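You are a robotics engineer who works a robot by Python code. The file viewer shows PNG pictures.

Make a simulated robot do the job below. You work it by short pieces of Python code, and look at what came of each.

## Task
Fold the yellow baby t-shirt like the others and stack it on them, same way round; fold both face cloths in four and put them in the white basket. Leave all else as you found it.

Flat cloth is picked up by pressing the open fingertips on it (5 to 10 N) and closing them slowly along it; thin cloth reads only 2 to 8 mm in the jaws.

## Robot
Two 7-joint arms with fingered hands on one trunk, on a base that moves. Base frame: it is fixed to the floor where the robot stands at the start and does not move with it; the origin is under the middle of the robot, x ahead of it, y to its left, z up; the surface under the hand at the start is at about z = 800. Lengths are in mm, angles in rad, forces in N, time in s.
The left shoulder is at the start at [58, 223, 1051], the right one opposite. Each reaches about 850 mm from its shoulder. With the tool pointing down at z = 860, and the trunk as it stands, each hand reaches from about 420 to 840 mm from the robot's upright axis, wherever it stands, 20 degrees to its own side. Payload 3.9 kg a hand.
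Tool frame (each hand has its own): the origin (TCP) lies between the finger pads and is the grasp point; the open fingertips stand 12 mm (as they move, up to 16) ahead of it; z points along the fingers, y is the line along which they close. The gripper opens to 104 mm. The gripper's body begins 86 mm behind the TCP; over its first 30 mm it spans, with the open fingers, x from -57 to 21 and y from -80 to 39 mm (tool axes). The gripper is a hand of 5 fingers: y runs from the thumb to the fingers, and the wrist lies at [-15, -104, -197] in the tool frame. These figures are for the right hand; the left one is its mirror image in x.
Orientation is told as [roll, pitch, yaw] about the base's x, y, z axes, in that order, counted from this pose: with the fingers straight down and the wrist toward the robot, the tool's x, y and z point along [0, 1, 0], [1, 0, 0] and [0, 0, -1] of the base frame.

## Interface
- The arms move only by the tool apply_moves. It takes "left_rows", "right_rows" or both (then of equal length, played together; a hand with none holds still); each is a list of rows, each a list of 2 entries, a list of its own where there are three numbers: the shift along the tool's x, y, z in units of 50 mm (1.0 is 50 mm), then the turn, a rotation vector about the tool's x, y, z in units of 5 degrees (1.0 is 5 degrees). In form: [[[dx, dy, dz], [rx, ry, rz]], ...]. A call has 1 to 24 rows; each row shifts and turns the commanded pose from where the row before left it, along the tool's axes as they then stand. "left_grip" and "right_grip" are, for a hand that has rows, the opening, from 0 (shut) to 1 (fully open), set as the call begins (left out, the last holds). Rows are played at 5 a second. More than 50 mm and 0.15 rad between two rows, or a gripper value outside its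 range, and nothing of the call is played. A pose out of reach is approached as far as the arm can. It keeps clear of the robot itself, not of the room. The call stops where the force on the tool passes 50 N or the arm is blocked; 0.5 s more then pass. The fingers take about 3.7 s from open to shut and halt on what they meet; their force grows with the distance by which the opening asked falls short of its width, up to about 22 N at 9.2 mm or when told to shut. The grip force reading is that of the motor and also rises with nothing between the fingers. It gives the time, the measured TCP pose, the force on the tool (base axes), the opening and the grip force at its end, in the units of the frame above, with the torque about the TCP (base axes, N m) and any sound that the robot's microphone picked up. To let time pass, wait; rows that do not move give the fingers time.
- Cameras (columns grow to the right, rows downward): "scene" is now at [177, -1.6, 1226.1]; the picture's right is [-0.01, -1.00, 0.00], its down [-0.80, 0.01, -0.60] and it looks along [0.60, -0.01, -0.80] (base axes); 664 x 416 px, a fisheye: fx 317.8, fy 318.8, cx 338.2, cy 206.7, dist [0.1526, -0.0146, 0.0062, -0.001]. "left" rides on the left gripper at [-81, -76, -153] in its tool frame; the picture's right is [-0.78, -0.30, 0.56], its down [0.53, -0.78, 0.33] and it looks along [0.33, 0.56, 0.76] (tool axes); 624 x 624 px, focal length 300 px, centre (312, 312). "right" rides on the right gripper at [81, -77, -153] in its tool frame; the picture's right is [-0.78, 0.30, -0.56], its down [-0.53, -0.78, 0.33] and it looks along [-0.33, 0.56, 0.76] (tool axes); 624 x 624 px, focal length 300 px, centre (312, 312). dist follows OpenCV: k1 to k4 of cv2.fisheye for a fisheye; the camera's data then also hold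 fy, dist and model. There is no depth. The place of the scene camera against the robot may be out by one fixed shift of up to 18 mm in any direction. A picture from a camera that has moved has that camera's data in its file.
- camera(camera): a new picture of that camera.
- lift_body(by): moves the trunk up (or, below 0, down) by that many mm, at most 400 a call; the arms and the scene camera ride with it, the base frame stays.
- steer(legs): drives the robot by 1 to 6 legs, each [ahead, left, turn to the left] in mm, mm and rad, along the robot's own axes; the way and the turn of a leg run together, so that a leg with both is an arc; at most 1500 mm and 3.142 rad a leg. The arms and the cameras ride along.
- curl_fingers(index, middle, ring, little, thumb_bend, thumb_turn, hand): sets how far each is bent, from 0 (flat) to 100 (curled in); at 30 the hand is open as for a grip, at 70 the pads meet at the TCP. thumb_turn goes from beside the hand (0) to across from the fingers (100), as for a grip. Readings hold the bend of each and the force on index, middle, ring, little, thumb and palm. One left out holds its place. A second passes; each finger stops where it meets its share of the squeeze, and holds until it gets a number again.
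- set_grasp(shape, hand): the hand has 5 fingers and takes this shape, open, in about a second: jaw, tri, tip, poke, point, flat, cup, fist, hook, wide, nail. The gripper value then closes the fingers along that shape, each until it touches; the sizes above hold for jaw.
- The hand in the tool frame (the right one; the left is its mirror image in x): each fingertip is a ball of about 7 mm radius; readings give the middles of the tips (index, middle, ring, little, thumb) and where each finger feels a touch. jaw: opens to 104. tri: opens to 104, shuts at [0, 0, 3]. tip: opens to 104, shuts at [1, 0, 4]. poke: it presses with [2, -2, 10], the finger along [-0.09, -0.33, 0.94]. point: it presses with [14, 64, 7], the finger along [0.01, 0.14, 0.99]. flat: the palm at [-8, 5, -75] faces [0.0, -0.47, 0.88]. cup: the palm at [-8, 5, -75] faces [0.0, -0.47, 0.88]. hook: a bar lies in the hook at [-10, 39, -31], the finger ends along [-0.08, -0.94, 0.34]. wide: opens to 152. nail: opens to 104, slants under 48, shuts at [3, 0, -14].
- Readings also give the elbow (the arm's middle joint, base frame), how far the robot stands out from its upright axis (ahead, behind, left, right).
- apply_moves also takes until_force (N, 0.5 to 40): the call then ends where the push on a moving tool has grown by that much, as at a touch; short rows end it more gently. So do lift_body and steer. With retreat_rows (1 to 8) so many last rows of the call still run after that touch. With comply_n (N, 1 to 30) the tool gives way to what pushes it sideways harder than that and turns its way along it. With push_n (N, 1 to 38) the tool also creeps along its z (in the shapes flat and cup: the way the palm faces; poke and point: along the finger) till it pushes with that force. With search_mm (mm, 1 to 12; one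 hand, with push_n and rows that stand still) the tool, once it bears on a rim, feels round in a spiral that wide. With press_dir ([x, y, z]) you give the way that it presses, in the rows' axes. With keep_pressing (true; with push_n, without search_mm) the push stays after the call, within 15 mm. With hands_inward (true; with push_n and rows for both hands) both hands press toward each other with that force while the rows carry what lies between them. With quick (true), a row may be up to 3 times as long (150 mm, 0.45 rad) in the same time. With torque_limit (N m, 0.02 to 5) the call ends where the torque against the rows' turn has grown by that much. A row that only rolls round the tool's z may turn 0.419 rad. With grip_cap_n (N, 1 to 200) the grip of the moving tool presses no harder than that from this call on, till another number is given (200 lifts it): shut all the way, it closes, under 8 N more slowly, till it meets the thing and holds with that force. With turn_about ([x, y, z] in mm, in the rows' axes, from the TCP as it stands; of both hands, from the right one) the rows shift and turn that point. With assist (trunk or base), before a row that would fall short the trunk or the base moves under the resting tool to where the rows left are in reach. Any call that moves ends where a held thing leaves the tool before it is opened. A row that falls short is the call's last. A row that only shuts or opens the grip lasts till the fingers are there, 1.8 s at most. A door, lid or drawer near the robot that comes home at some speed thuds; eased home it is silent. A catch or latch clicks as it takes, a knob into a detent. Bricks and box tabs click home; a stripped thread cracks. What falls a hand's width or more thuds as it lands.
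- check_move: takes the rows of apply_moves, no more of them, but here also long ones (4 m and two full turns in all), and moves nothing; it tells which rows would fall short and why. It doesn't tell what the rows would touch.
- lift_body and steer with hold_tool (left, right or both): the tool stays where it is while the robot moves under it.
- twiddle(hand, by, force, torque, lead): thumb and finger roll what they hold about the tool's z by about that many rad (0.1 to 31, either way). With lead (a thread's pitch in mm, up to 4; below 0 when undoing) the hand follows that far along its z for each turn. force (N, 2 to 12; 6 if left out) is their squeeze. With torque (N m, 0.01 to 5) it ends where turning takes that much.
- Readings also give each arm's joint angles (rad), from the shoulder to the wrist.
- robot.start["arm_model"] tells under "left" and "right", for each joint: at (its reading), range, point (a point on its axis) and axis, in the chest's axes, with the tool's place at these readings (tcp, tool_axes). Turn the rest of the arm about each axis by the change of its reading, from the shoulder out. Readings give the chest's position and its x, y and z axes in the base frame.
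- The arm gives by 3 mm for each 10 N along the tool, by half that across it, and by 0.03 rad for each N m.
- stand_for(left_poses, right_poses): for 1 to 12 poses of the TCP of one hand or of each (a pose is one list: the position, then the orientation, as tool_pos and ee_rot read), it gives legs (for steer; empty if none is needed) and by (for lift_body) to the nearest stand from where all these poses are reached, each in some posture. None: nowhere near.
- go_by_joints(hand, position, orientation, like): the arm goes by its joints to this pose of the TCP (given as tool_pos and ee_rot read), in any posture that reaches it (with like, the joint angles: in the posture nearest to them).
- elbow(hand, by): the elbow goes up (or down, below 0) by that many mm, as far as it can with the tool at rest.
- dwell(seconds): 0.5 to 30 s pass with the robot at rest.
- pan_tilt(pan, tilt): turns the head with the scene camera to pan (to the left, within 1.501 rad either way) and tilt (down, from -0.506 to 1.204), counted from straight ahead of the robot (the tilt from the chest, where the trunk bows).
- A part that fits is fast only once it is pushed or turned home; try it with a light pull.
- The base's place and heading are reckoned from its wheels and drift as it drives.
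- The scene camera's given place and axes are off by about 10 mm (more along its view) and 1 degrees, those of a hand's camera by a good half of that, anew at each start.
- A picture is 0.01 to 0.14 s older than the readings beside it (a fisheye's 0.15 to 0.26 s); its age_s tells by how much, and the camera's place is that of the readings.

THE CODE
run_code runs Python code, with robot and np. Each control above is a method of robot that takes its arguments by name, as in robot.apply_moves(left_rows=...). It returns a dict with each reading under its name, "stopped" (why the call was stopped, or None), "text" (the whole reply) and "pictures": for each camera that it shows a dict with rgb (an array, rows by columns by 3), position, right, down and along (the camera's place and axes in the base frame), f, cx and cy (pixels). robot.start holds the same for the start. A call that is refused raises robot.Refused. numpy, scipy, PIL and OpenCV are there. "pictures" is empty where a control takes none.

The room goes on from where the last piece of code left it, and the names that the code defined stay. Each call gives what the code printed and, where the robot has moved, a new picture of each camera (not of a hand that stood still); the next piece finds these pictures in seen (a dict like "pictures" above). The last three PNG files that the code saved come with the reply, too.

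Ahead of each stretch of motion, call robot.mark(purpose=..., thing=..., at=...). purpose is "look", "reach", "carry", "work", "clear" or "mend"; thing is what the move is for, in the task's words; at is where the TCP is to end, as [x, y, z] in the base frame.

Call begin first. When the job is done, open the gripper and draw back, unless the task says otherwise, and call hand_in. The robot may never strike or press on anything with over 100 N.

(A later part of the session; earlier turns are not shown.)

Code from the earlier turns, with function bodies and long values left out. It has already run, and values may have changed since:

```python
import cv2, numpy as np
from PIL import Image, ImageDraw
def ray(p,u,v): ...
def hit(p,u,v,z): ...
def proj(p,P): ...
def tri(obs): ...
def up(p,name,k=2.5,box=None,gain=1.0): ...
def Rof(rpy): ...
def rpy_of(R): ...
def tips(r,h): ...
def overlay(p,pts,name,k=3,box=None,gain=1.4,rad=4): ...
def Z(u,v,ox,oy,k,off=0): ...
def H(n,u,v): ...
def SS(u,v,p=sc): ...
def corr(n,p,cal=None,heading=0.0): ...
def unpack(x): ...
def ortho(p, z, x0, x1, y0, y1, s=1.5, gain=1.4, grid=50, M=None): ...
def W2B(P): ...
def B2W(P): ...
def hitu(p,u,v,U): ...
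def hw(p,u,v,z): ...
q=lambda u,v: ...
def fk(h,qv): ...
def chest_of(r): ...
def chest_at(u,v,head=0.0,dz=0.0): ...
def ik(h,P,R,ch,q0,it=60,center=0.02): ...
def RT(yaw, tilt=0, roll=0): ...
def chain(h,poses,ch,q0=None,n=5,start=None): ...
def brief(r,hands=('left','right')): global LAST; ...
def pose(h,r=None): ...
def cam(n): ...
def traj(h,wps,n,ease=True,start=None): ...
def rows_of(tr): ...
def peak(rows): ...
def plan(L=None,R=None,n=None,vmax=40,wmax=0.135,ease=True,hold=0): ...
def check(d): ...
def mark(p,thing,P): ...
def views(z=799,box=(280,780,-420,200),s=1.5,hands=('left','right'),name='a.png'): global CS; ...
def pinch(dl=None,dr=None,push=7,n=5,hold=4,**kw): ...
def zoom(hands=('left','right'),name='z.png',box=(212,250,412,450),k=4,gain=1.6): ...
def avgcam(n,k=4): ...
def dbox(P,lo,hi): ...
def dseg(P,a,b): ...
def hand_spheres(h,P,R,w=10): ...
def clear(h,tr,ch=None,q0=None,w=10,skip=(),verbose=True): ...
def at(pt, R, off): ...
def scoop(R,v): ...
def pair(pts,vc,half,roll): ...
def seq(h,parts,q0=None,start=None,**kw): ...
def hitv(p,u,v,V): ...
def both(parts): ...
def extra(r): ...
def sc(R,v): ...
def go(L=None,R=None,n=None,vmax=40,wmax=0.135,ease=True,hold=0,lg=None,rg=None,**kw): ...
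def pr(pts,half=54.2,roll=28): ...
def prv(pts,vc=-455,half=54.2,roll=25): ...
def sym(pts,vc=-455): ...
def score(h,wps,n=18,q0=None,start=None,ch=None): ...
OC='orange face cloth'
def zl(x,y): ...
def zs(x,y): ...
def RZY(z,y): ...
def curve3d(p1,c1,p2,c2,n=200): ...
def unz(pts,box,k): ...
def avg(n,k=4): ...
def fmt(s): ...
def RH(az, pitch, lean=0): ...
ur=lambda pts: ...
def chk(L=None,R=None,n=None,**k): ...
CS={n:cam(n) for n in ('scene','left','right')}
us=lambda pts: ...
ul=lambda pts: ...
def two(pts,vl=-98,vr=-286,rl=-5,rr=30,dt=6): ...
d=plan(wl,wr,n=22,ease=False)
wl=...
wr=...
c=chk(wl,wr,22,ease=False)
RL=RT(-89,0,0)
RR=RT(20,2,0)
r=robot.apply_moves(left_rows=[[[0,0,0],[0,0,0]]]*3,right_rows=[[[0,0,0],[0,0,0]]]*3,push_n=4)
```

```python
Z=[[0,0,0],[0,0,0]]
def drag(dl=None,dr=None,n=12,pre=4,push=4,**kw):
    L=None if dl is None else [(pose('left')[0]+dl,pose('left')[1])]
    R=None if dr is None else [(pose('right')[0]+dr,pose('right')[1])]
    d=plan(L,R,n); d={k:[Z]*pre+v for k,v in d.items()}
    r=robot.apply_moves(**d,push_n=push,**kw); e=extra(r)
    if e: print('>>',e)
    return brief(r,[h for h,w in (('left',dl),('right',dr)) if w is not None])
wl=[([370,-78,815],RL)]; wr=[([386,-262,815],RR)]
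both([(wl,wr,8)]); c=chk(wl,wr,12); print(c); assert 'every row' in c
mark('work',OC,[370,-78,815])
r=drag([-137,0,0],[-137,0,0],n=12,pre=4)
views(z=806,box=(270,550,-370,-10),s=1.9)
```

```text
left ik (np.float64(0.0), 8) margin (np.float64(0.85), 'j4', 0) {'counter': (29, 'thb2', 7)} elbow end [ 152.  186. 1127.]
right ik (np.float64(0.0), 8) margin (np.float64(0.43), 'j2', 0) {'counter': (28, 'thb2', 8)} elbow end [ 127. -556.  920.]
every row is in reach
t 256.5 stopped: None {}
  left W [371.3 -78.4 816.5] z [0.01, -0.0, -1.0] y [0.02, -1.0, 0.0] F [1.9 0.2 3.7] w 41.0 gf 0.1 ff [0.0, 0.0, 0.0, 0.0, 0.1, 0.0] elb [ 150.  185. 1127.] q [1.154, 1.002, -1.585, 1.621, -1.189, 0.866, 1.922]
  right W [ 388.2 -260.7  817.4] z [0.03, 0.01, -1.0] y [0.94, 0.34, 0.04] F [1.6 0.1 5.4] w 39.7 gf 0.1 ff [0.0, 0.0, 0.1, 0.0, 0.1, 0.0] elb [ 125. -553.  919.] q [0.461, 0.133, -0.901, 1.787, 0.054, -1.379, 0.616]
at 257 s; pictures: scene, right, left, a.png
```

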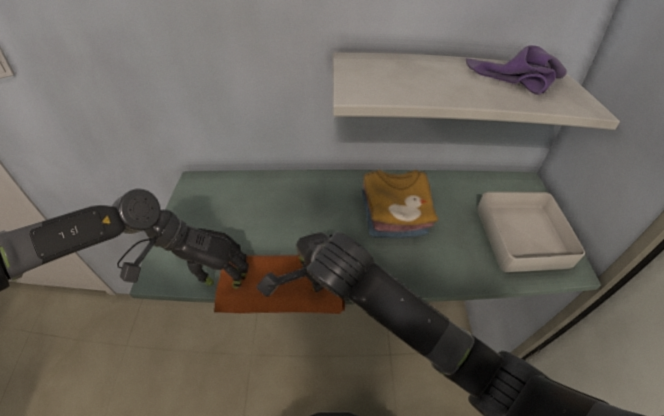

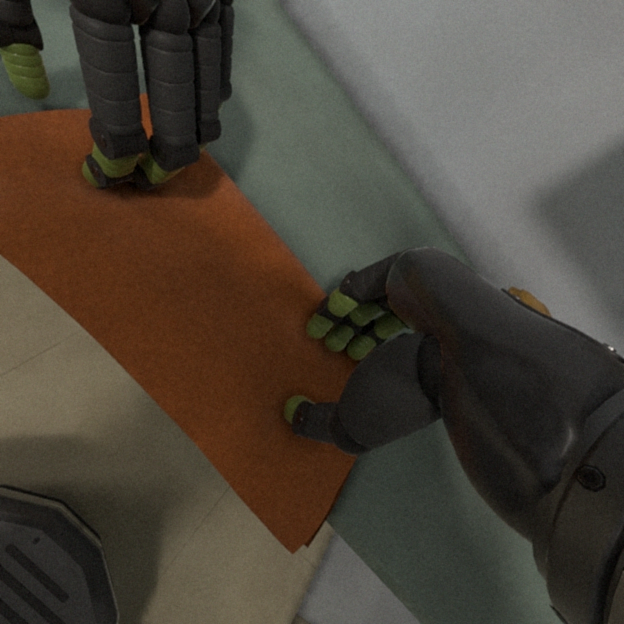

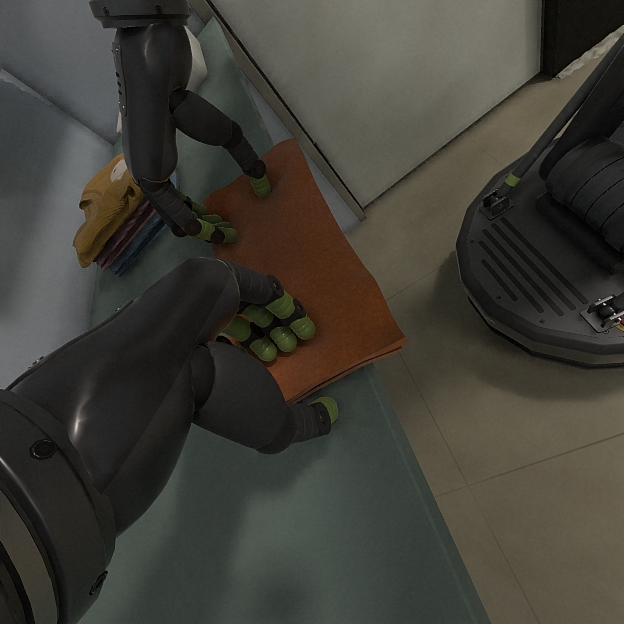

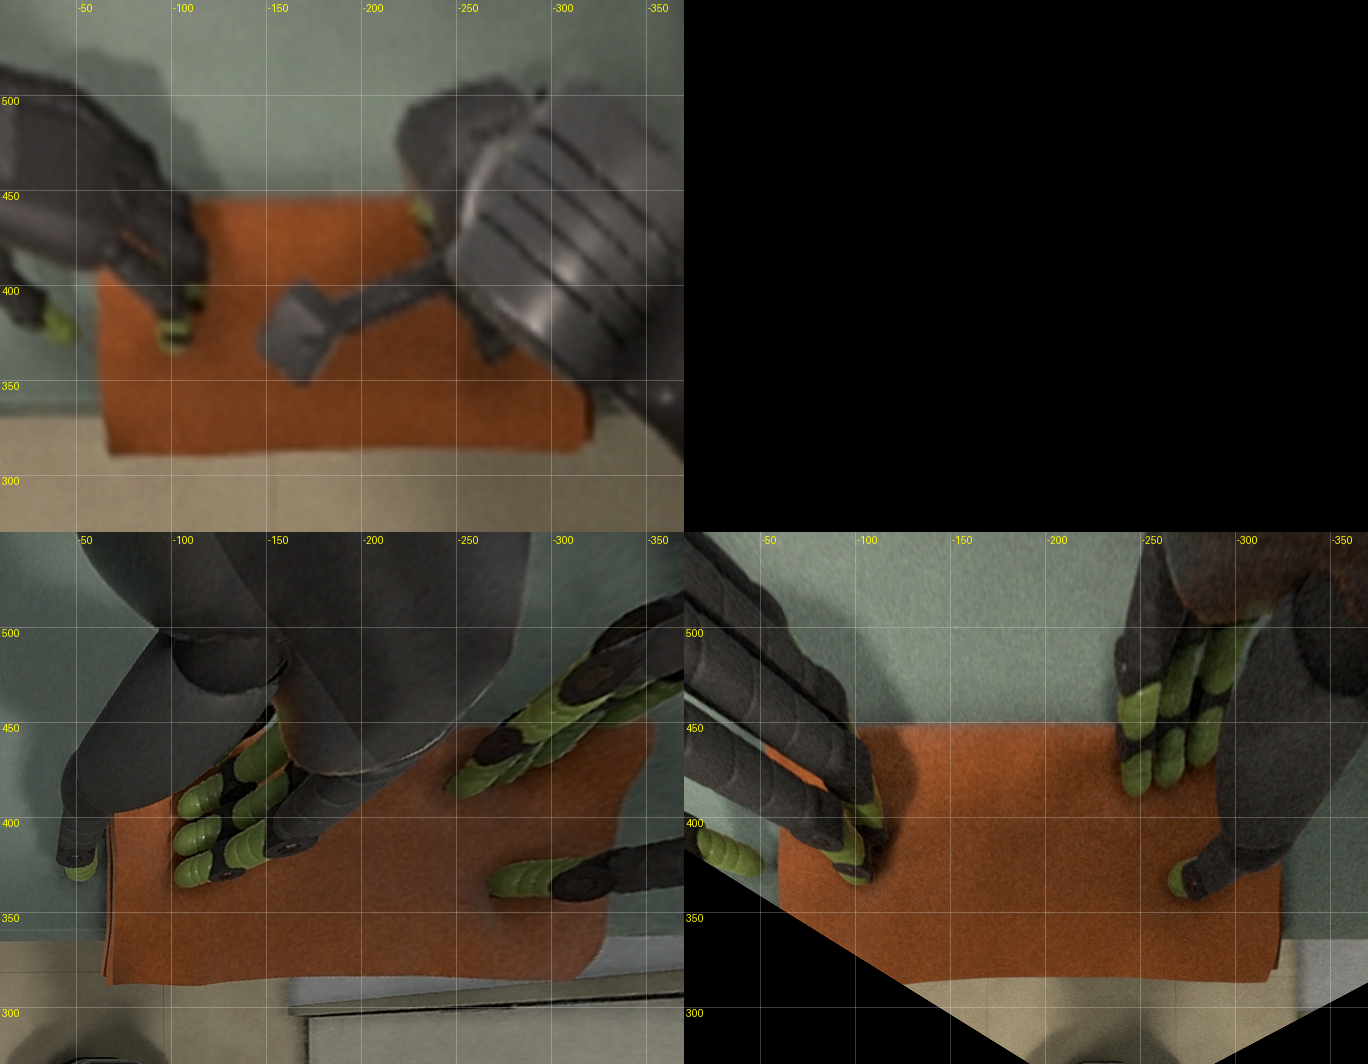

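```python
mark('reach',OC,[371,-95,815])
rows=[[[0,0,0],[-0.4,0,0]]]*2
r=robot.apply_moves(left_rows=rows+[Z],push_n=7); brief(r,['left'])
r=pinch(dl=17,push=7,n=7,hold=3)
zoom(hands=('left','right'),box=(0,50,450,500),k=1.6)
overlay(cam('left'),[],'z2.png',k=5,box=(230,270,430,450),gain=1.7)
```

```text
t 257.3 stopped: None {}
  left W [371.2 -78.2 814.8] z [0.0, -0.07, -1.0] y [0.02, -1.0, 0.07] F [0.9 0.3 4.4] w 40.0 gf 0.1 ff [0.0, 0.1, 0.0, 0.0, 0.0, 0.0] elb [ 145.  186. 1120.] q [1.108, 1.007, -1.545, 1.581, -1.091, 0.874, 1.813]
t 259.9 stopped: None {}
  left W [371.  -95.4 816.2] z [0.0, -0.07, -1.0] y [0.02, -1.0, 0.07] F [1.4 0.6 8. ] w 0.0 gf 21.7 ff [0.0, 0.0, 0.1, 0.0, 0.1, 0.0] elb [ 153.  182. 1119.] q [1.119, 0.981, -1.553, 1.602, -1.122, 0.852, 1.866]
at 260 s; pictures: scene, left, z.png, z2.png
```

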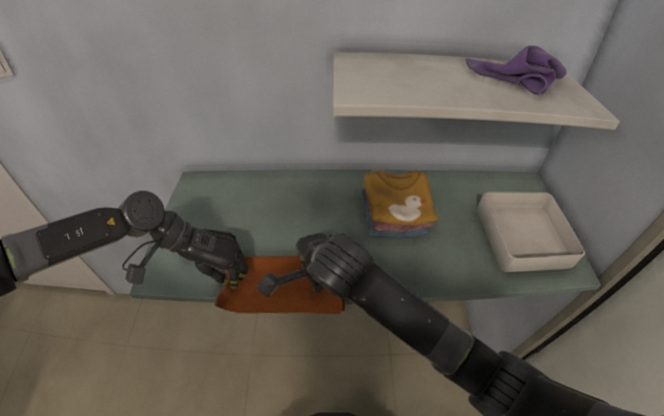

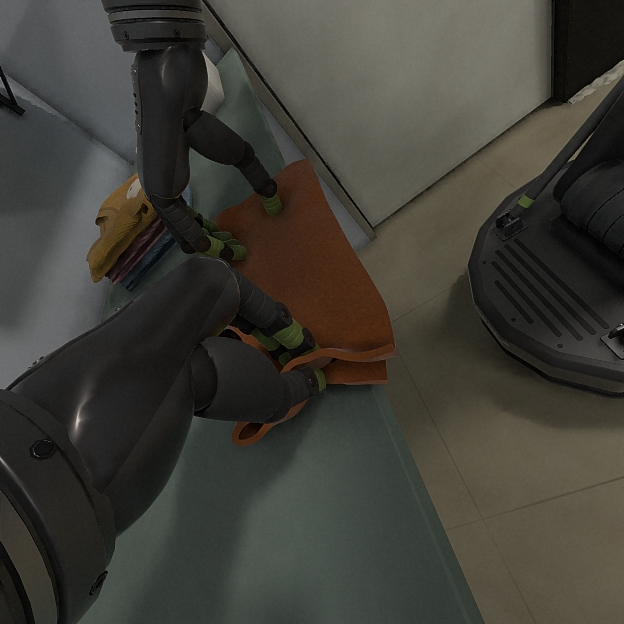

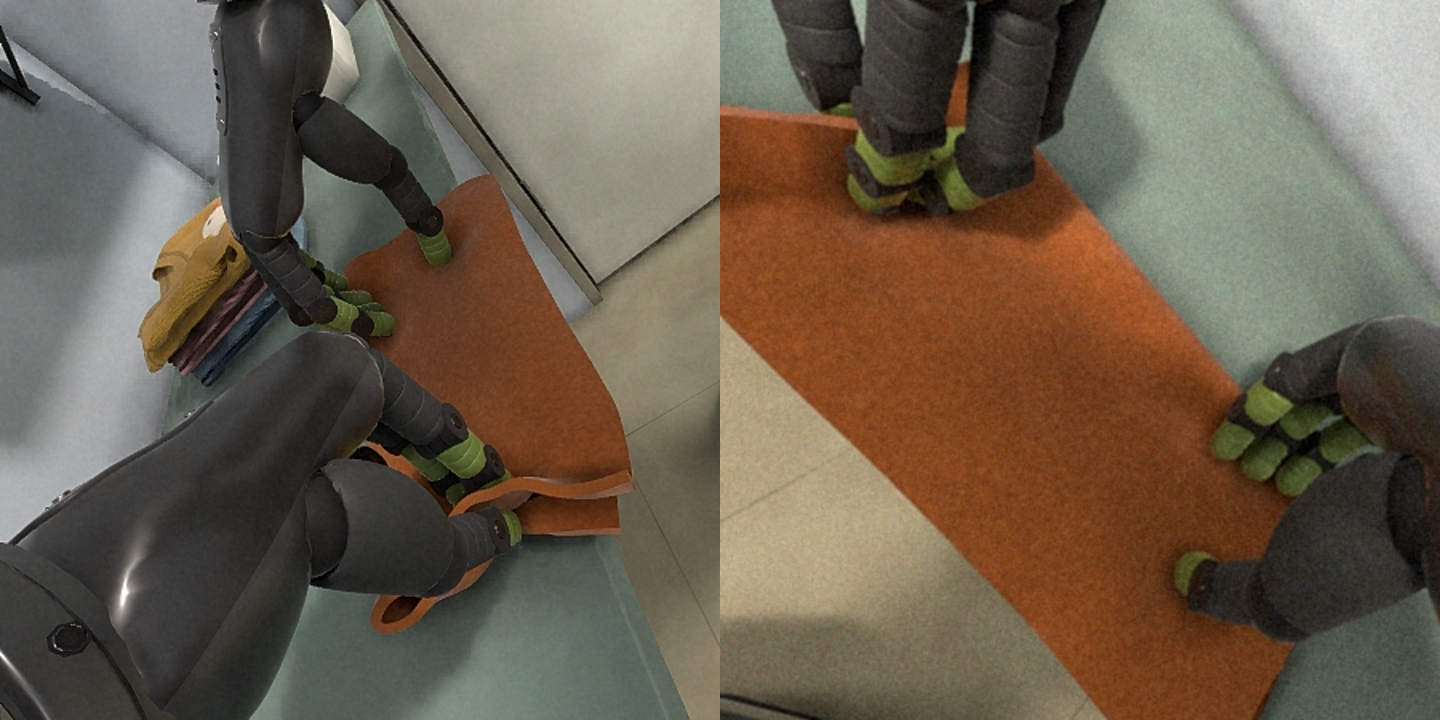

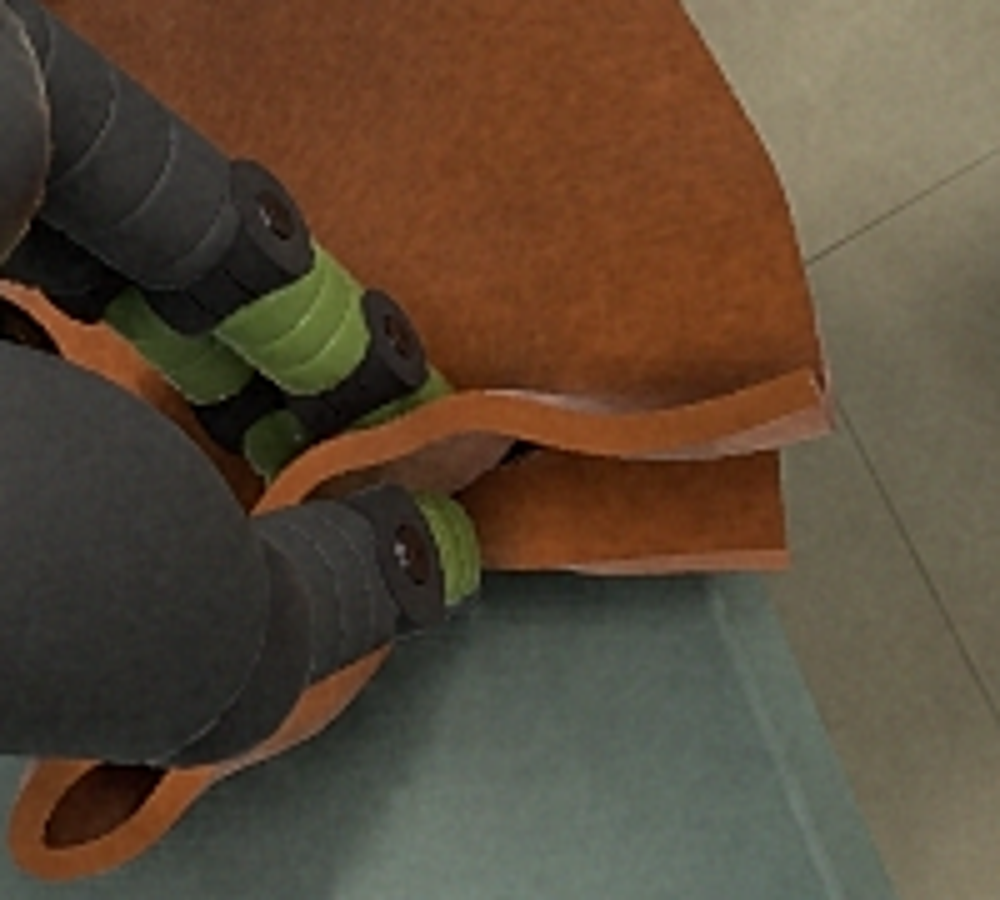

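```python
wl=[([371,-98,838],RT(-89,4,0)),([371,-113,868],RT(-89,4,0))]
wr=[([388,-266,842],RT(20,3,1)),([385,-340,880],RT(12,20,12)),([370,-440,895],RT(0,42,25))]
both([(wl,wr,10)]); c=chk(wl,wr,10); print(c); assert 'every row' in c
mark('work',OC,[371,-113,868])
r=go(wl,wr,n=11)
overlay(cam('left'),[],'z2.png',k=3,box=(200,220,560,540),gain=1.7)
overlay(cam('scene'),[],'s.png',k=5,box=(170,180,370,330),gain=1.7)
```

```text
left ik (np.float64(0.0), 10) margin (np.float64(0.81), 'j4', 10) {'counter': (29, 'thb2', 0)} elbow end [ 155.  186. 1138.]
right ik (np.float64(0.0), 10) margin (np.float64(0.3), 'j4', 8) {'counter': (31, 'thb2', 0)} elbow end [ -84. -690.  931.]
every row is in reach
t 263.3 stopped: None {}
  left W [ 371.2 -113.1  863.9] z [-0.0, -0.07, -1.0] y [0.02, -1.0, 0.07] F [ 0.7 -0.1 -0.4] w 0.0 gf 21.6 ff [0.1, 0.0, 0.1, 0.1, 0.0, 0.0] elb [ 156.  184. 1138.] q [1.21, 0.997, -1.546, 1.698, -1.157, 0.894, 2.011]
  right W [ 370.  -440.8  892.4] z [0.6, 0.41, -0.68] y [0.75, -0.0, 0.66] F [-0.4 -0.   0.2] w 41.6 gf 0.0 ff [0.0, 0.1, 0.0, 0.0, 0.0, 0.0] elb [ -84. -689.  931.] q [-0.255, 0.543, -0.328, 2.18, -0.26, -0.347, 0.979]
at 263 s; pictures: scene, right, left, z2.png, s.png
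```

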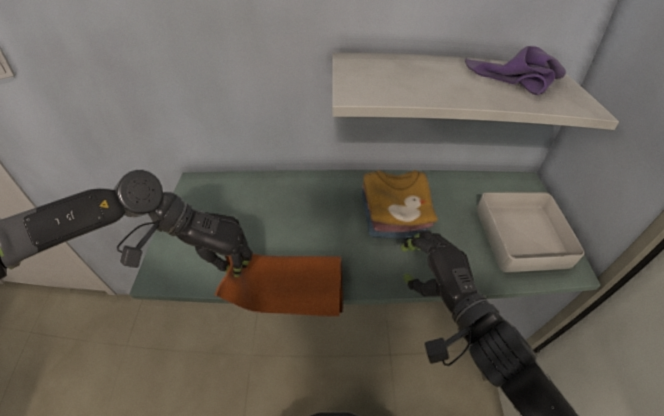

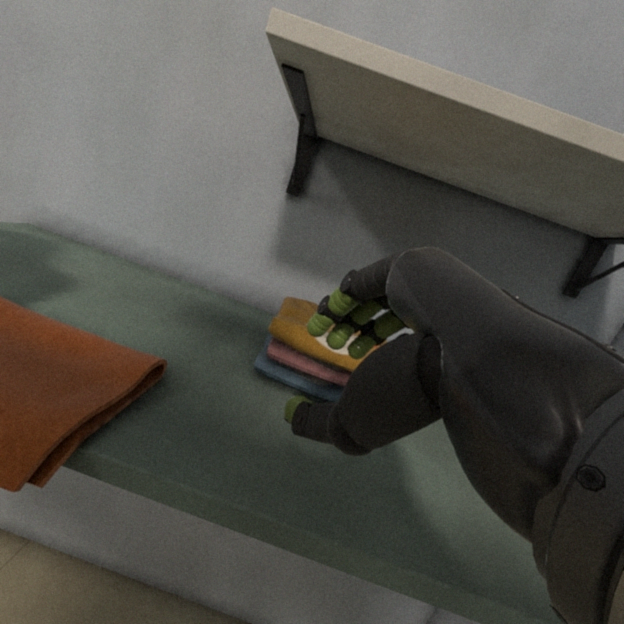

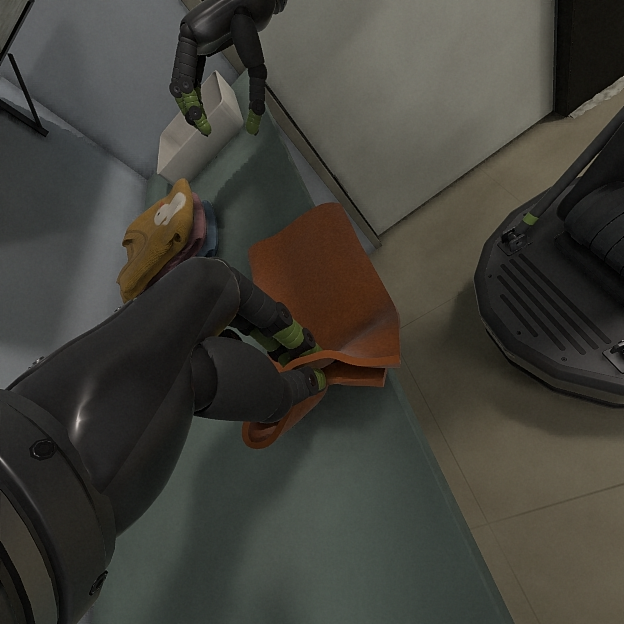

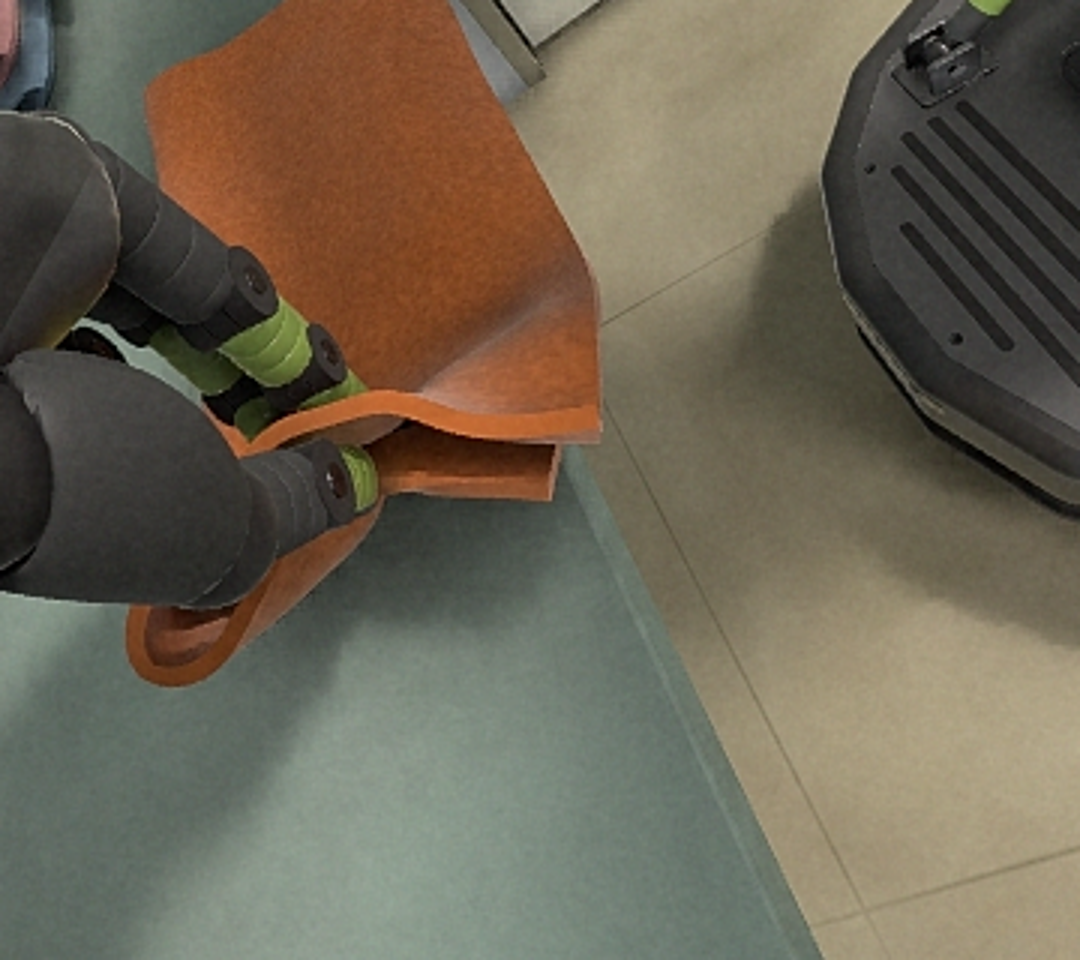

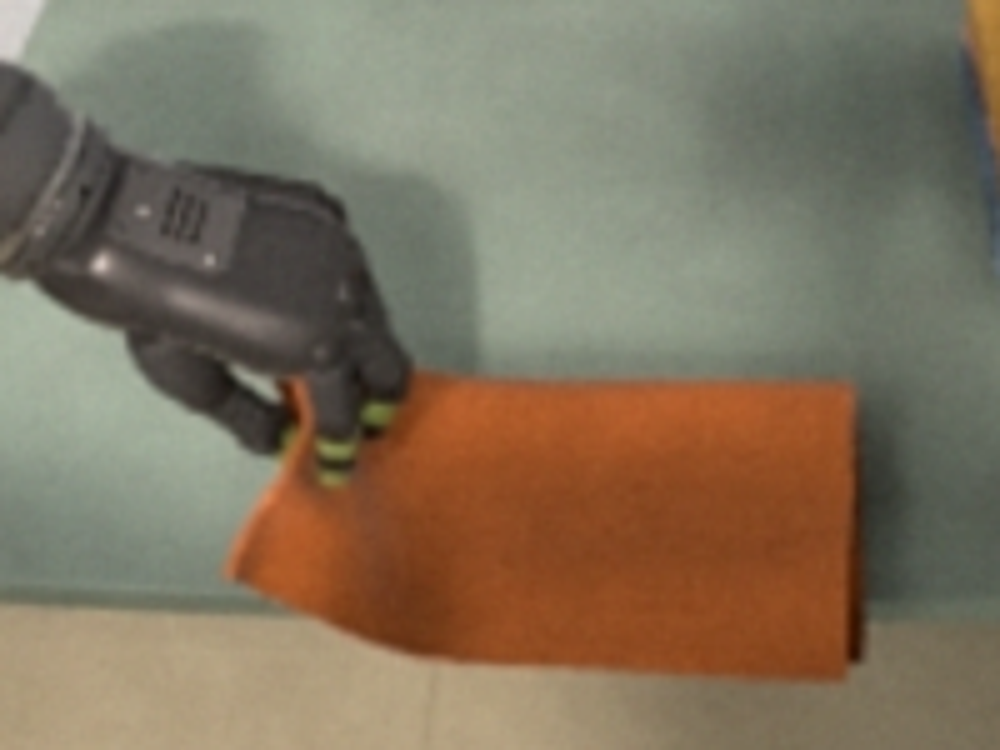

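```python
wl=[([370,-148,897],RT(-89,-2,0)),([369,-192,909],RT(-90,-10,0)),([368,-240,897],RT(-90,-20,0)),([367,-280,866],RT(-90,-30,0)),([367,-300,836],RT(-90,-36,0))]
seq('left',[(wl,14)]); c=chk(wl,None,14); print(c); assert 'every row' in c
mark('work',OC,[367,-300,836])
r=go(wl,None,n=15,hold=1)
views(z=812,box=(270,500,-380,-140),s=2.8)
overlay(CS['right'],[],'z2.png',k=3.5,box=(0,230,330,530),gain=1.7)
```

```text
left ik (np.float64(0.0), 14) margin (np.float64(0.1), 'j7', 13) {'counter': (42, 'pip', 14)} elbow end [ 295.  -56. 1149.]
    q [1.42, 0.13, -1.83, 1.42, -1.7, 1.25, 2.9]
every row is in reach
t 267.3 stopped: None {}
  left W [ 367.3 -300.2  836.2] z [0.0, 0.58, -0.81] y [0.0, -0.81, -0.58] F [0.8 0.3 0.4] w 0.0 gf 22.1 ff [0.0, 0.0, 0.0, 0.0, 0.0, 0.1] elb [ 297.  -54. 1154.] q [1.435, 0.136, -1.852, 1.44, -1.689, 1.23, 2.915]
at 267 s; pictures: scene, left, a.png, z2.png
```

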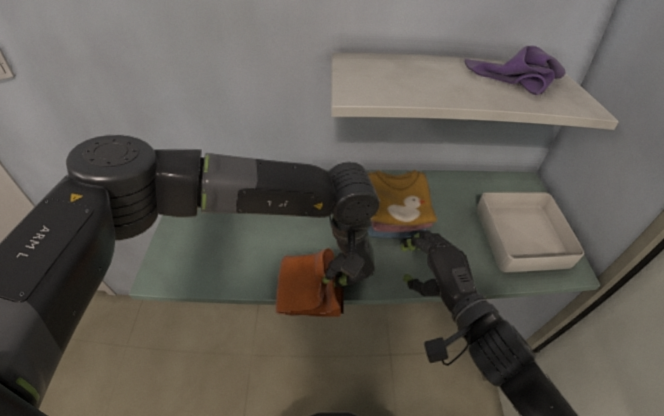

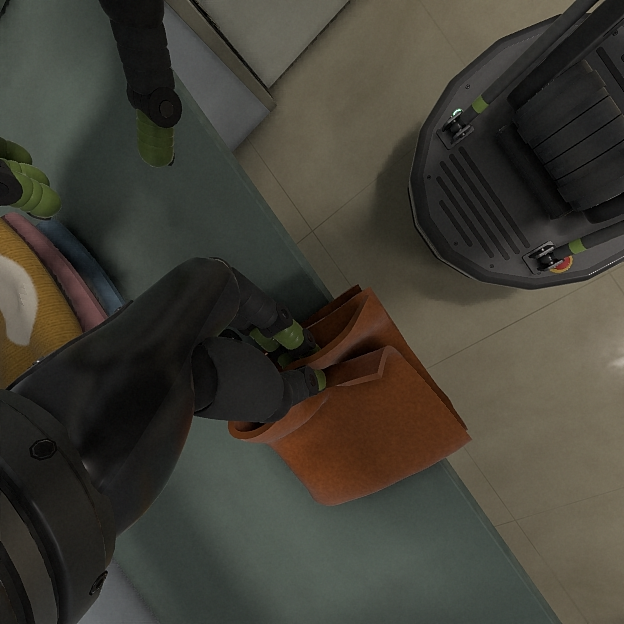

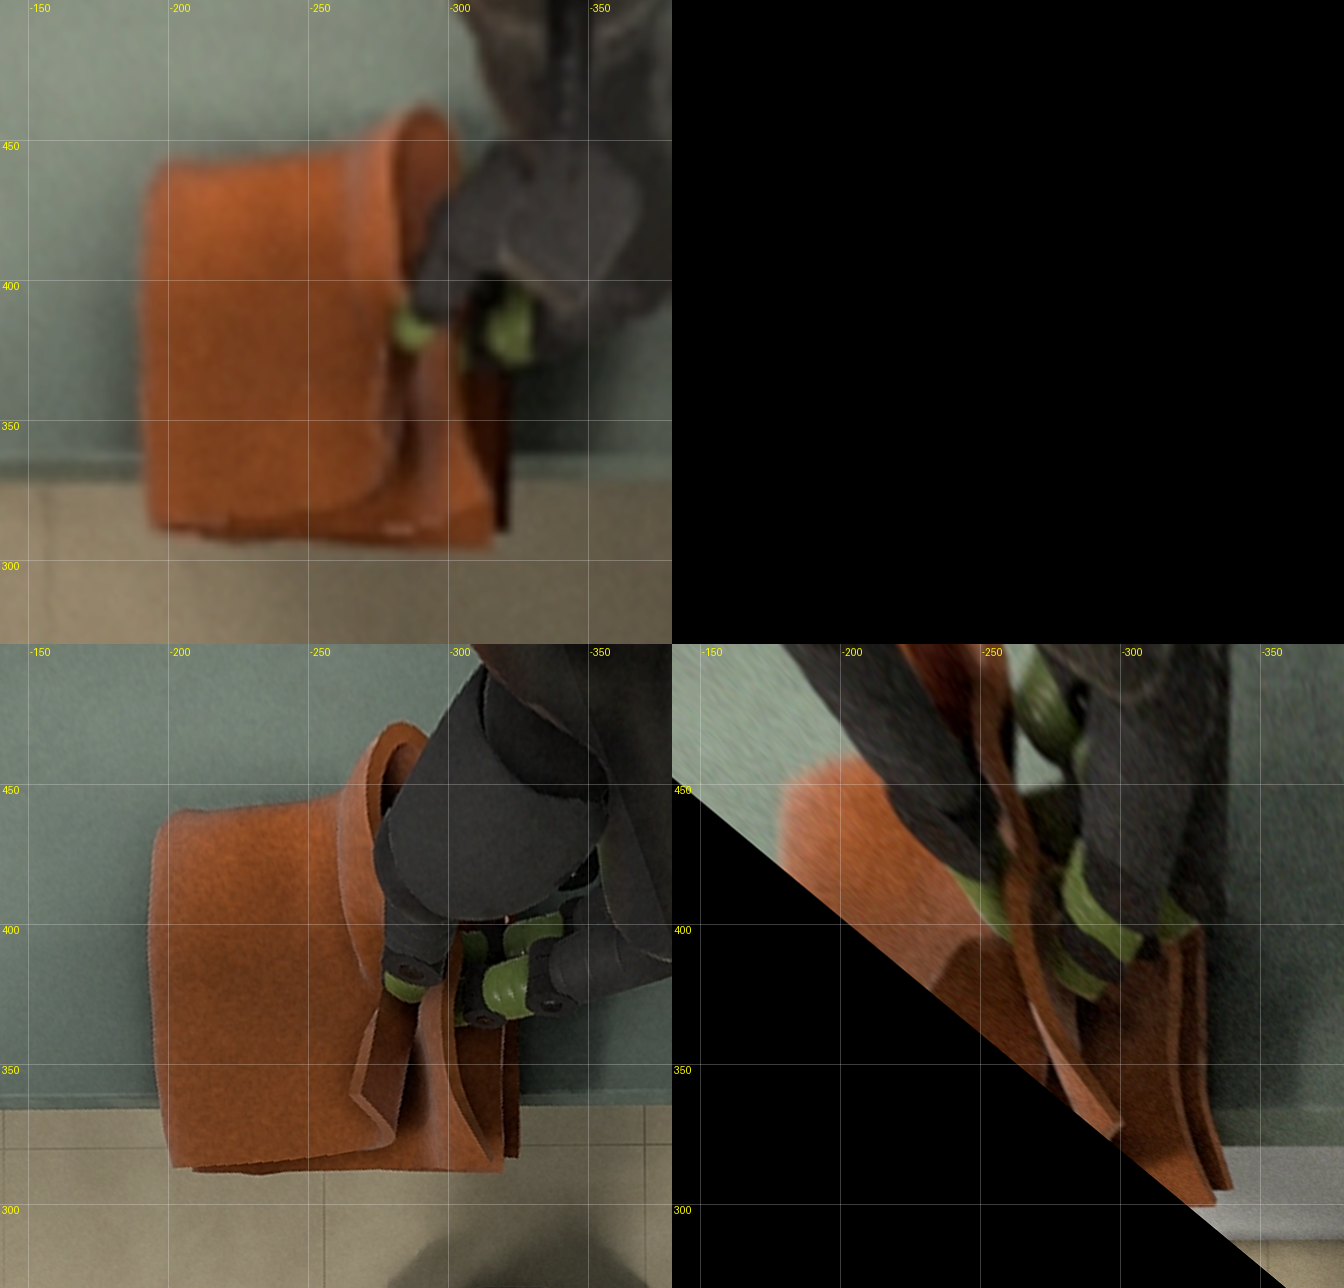

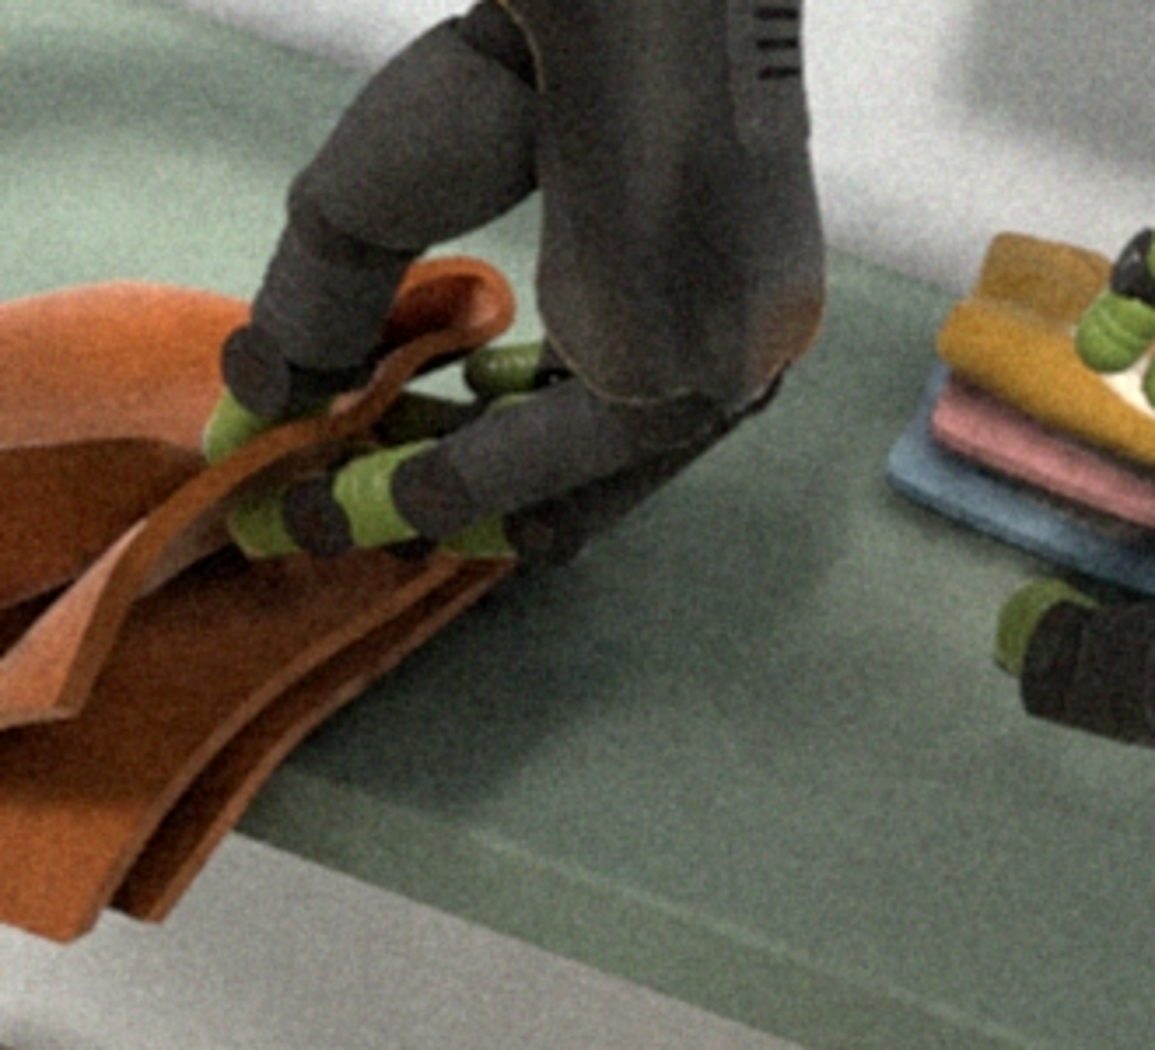

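```python
def hh(L,R,n,ease=True):
    tl=traj('left',L,n,ease) if L else [pose('left')]*(n+1); tr=traj('right',R,n,ease) if R else [pose('right')]*(n+1); best=(1e9,)
    for i,(a,b) in enumerate(zip(tl,tr)):
        sa=hand_spheres('left',*a,30)+[(a[0],25,'tcp')]; sb=hand_spheres('right',*b,50)+[(b[0],35,'tcp')]
        for c,r1,n1 in sa:
            for d,r2,n2 in sb:
                x=np.linalg.norm(c-d)-r1-r2
                if x<best[0]: best=(round(x),n1,n2,i)
    return best
wl=[([367,-303,844],RT(-90,-36,0),.27),([367,-322,848],RT(-90,-35,0),.42),([368,-346,864],RT(-90,-30,0),.56),([380,-320,920],RT(-85,-12,0),.76),([400,-200,940],RT(-70,10,0),1)]
wr=[([345,-455,880],RT(0,48,27),.27),([305,-450,850],RT(0,58,30),.56),([285,-400,825],RT(0,68,35),.8),([280,-345,815],RT(0,70,38),1)]
both([(wl,wr,20)]); print(hh(wl,wr,20,False)); print(chk(wl,wr,20,ease=False))
for ro in (15,22,30,38):
    R=RT(0,70,ro); print(ro,chk(None,[([300,-400,840],R),([285,-275,806],R),([322,-258,810],R)],20))
```

```text
left ik (np.float64(0.0), 20) margin (np.float64(0.09), 'j7', 0) {'counter': (43, 'pip', 0)} elbow end [ 169.  163. 1111.]
right ik (np.float64(0.0), 20) margin (np.float64(0.34), 'j4', 0) {} elbow end [-154. -540.  907.]
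(22, 'knuck', 'tcp', 0)
every row is in reach
15 every row is in reach
22 every row is in reach
30 every row is in reach
38 every row is in reach
at 267 s; pictures: scene
```

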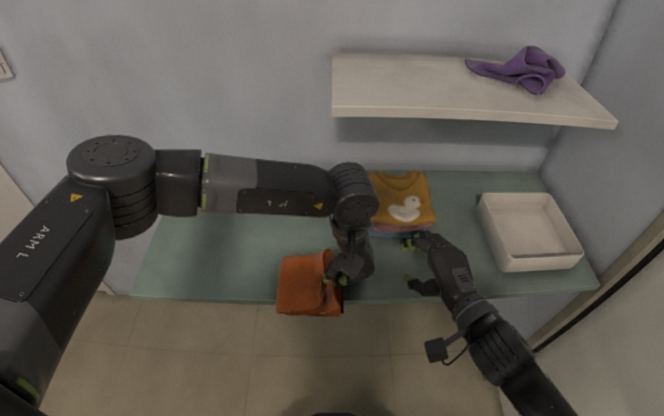

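```python
wl=[([367,-303,844],RT(-90,-36,0),.33),([367,-322,848],RT(-90,-35,0),.52),([368,-346,864],RT(-90,-30,0),.72),([385,-320,925],RT(-85,-12,0),1)]
wr=[([345,-455,880],RT(0,48,27),.33),([305,-445,850],RT(0,58,29),.68),([285,-385,822],RT(0,68,30),1)]
print(hh(wl,wr,17,False)); c=chk(wl,wr,17,ease=False); print(c); assert 'every row' in c
mark('clear',OC,[385,-320,925])
r=go(wl,wr,n=17,ease=False,lg=26,rg=62)
views(z=818,box=(270,500,-380,-140),s=2.8)
overlay(CS['right'],[],'z2.png',k=3.5,box=(0,200,330,500),gain=1.7)
```

```text
(22, 'knuck', 'tcp', 0)
every row is in reach
t 271.1 stopped: None {}
  left W [ 384.1 -318.3  925.9] z [-0.02, 0.21, -0.98] y [0.08, -0.97, -0.21] F [ 1.4  0.1 -0.2] w 25.9 gf 0.0 ff [0.0, 0.0, 0.1, 0.1, 0.0, 0.0] elb [ 284.   23. 1174.] q [1.48, 0.38, -1.637, 1.63, -1.567, 1.051, 2.883]
  right W [ 285.  -383.7  822. ] z [0.81, 0.5, -0.32] y [0.37, 0.0, 0.93] F [-0.8  0.2 -0.2] w 60.5 gf 0.1 ff [0.1, 0.0, 0.0, 0.1, 0.0, 0.1] elb [-173. -554.  917.] q [-0.506, 0.098, -0.188, 1.724, -0.326, 0.719, 0.499]
at 271 s; pictures: scene, right, left, a.png, z2.png
```

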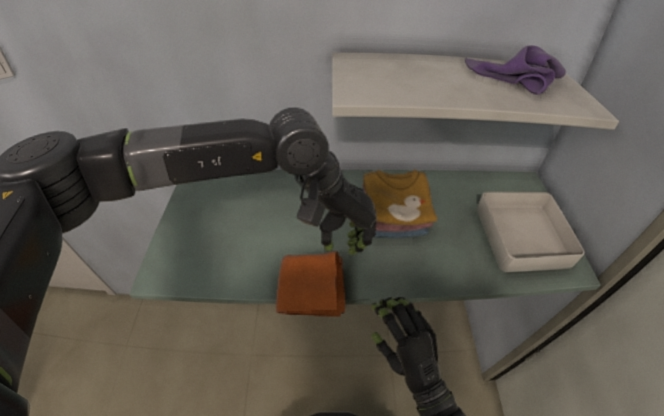

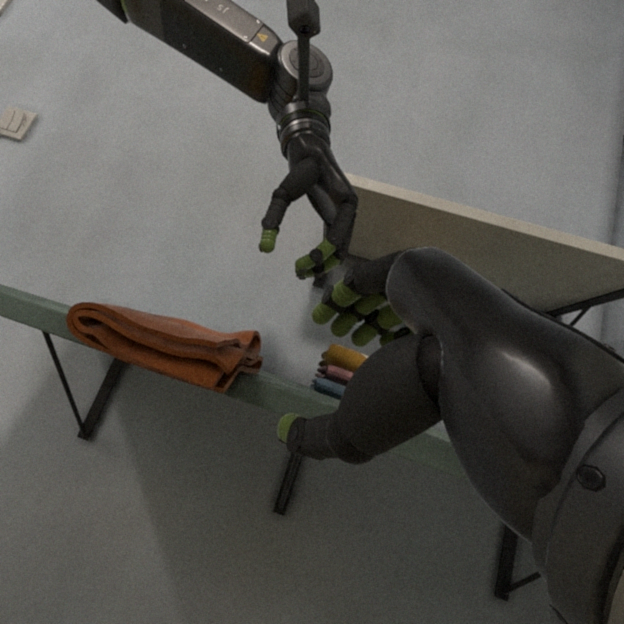

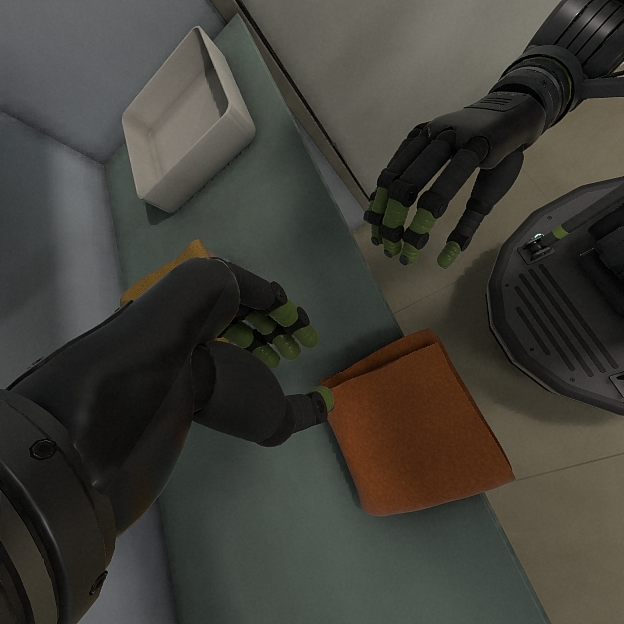

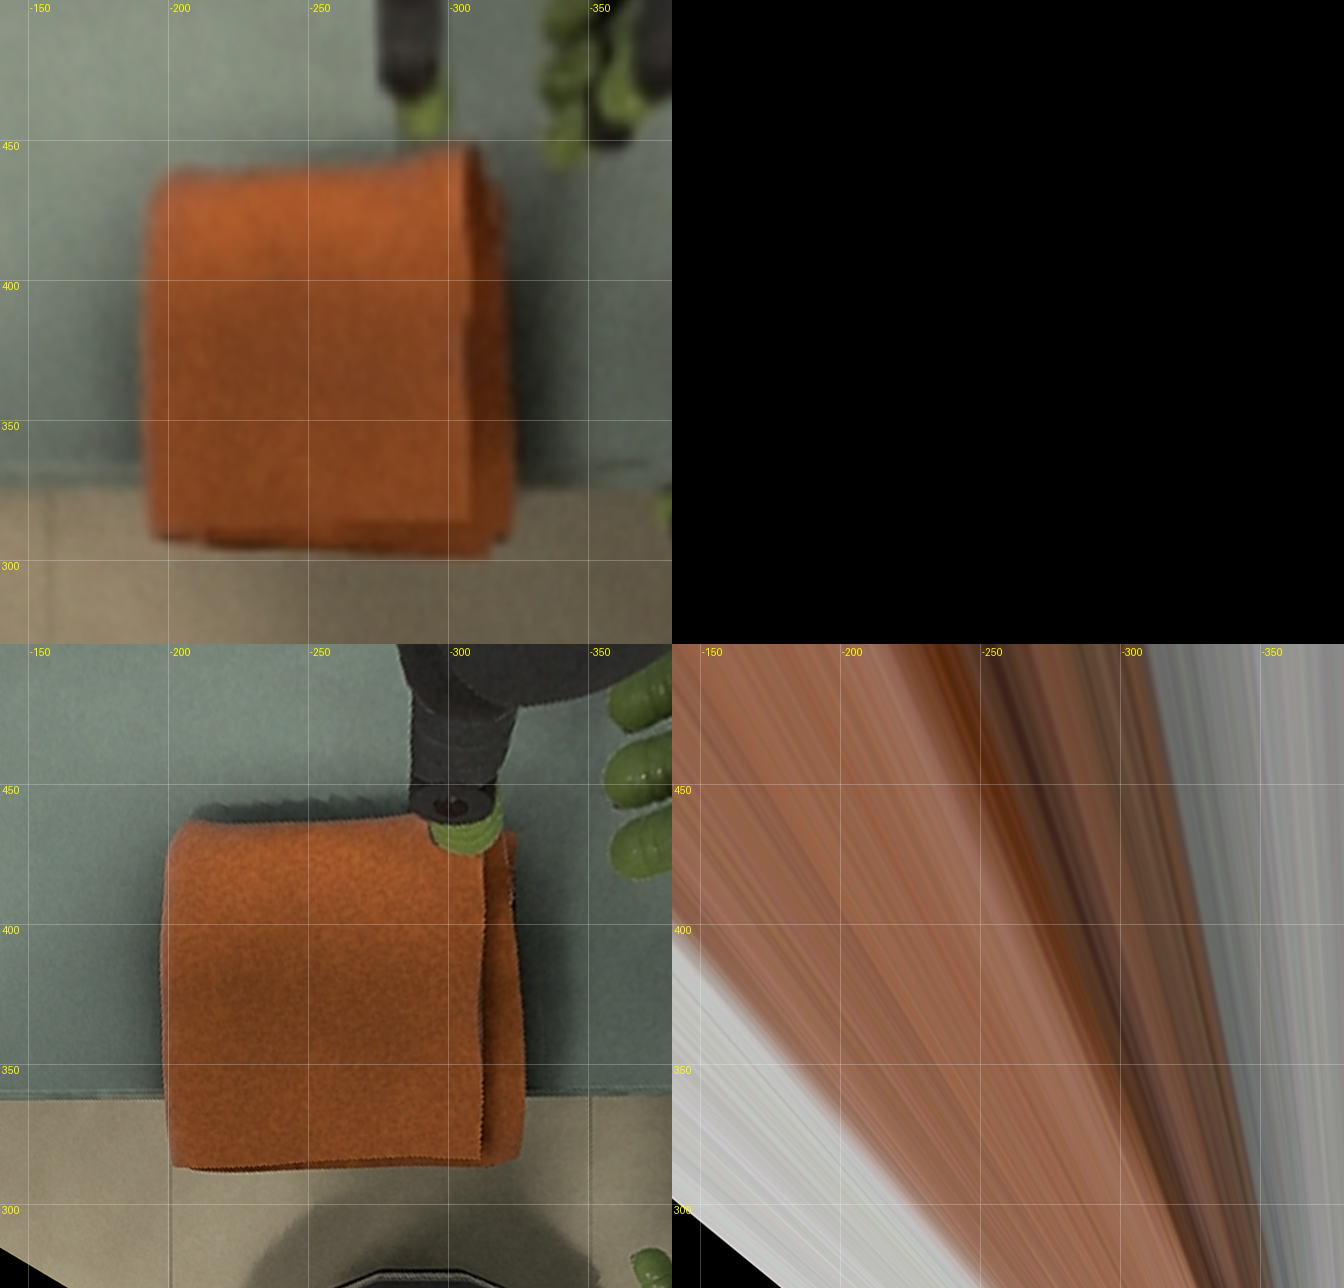

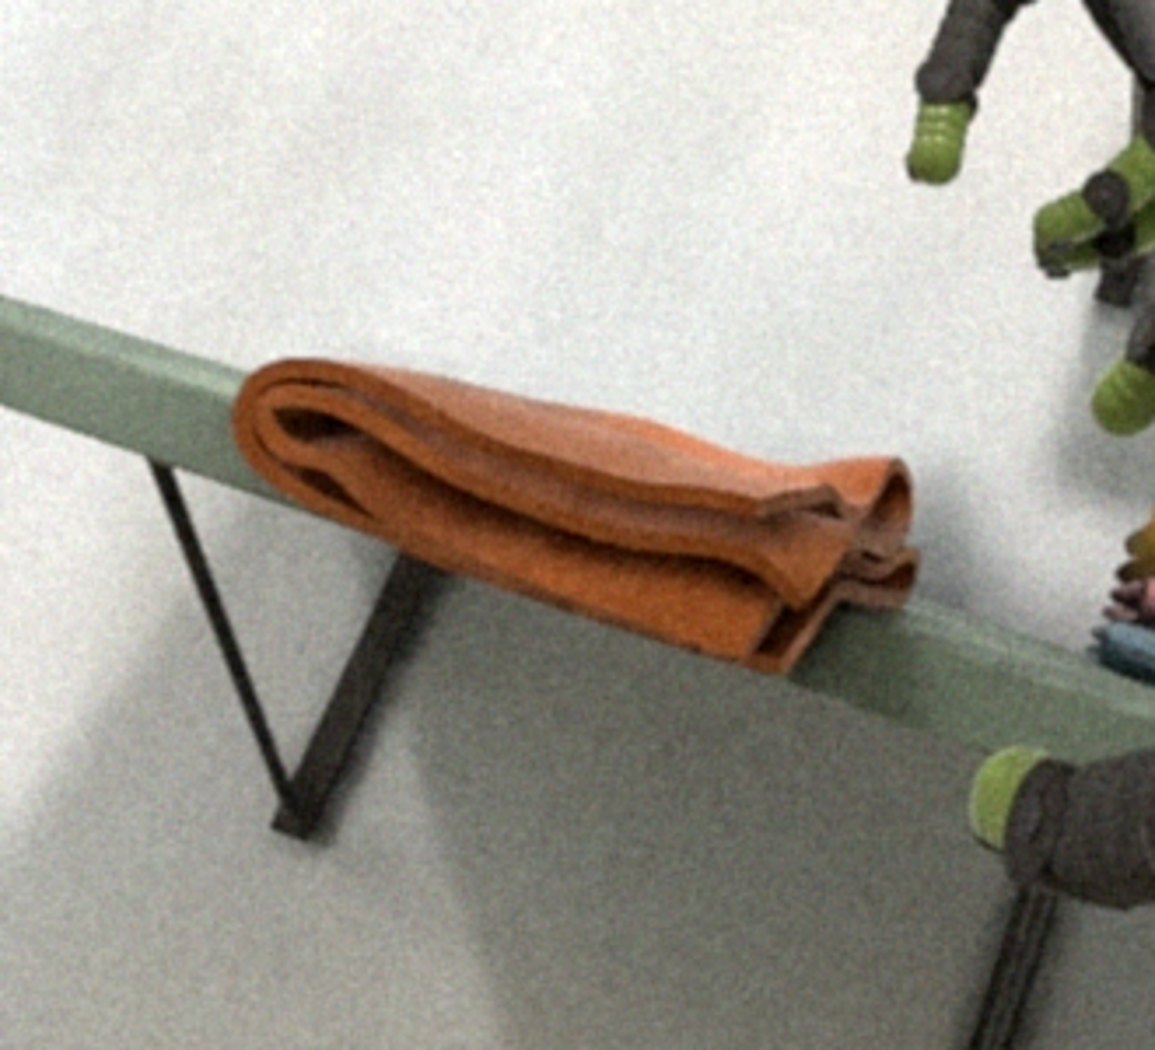

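```python
S,L_,R_=CS['scene'],CS['left'],CS['right']
for nm,p in [('low mid',(570,610)),('low R',(770,668)),('top mid',(580,460)),('top R',(765,505)),('fold',(235,420))]:
    x,y=unz([p],(0,200),3.5)[0]; print(nm,np.round(hitu(R_,x,y,312)))
W=Image.new('RGB',(1500,900))
W.paste(overlay(avg('scene'),[],None,k=5.5,box=(465,175,600,285),gain=1.4),(0,0))
W.paste(overlay(L_,[],None,k=4.2,box=(100,10,278,224),gain=1.6),(750,0)); W.save('z.png')
```

```text
low mid [ 312. -283.  785.]
low R [ 312. -326.  788.]
top mid [ 312. -272.  814.]
top R [ 312. -313.  817.]
fold [ 312. -198.  799.]
at 271 s; pictures: z.png
```

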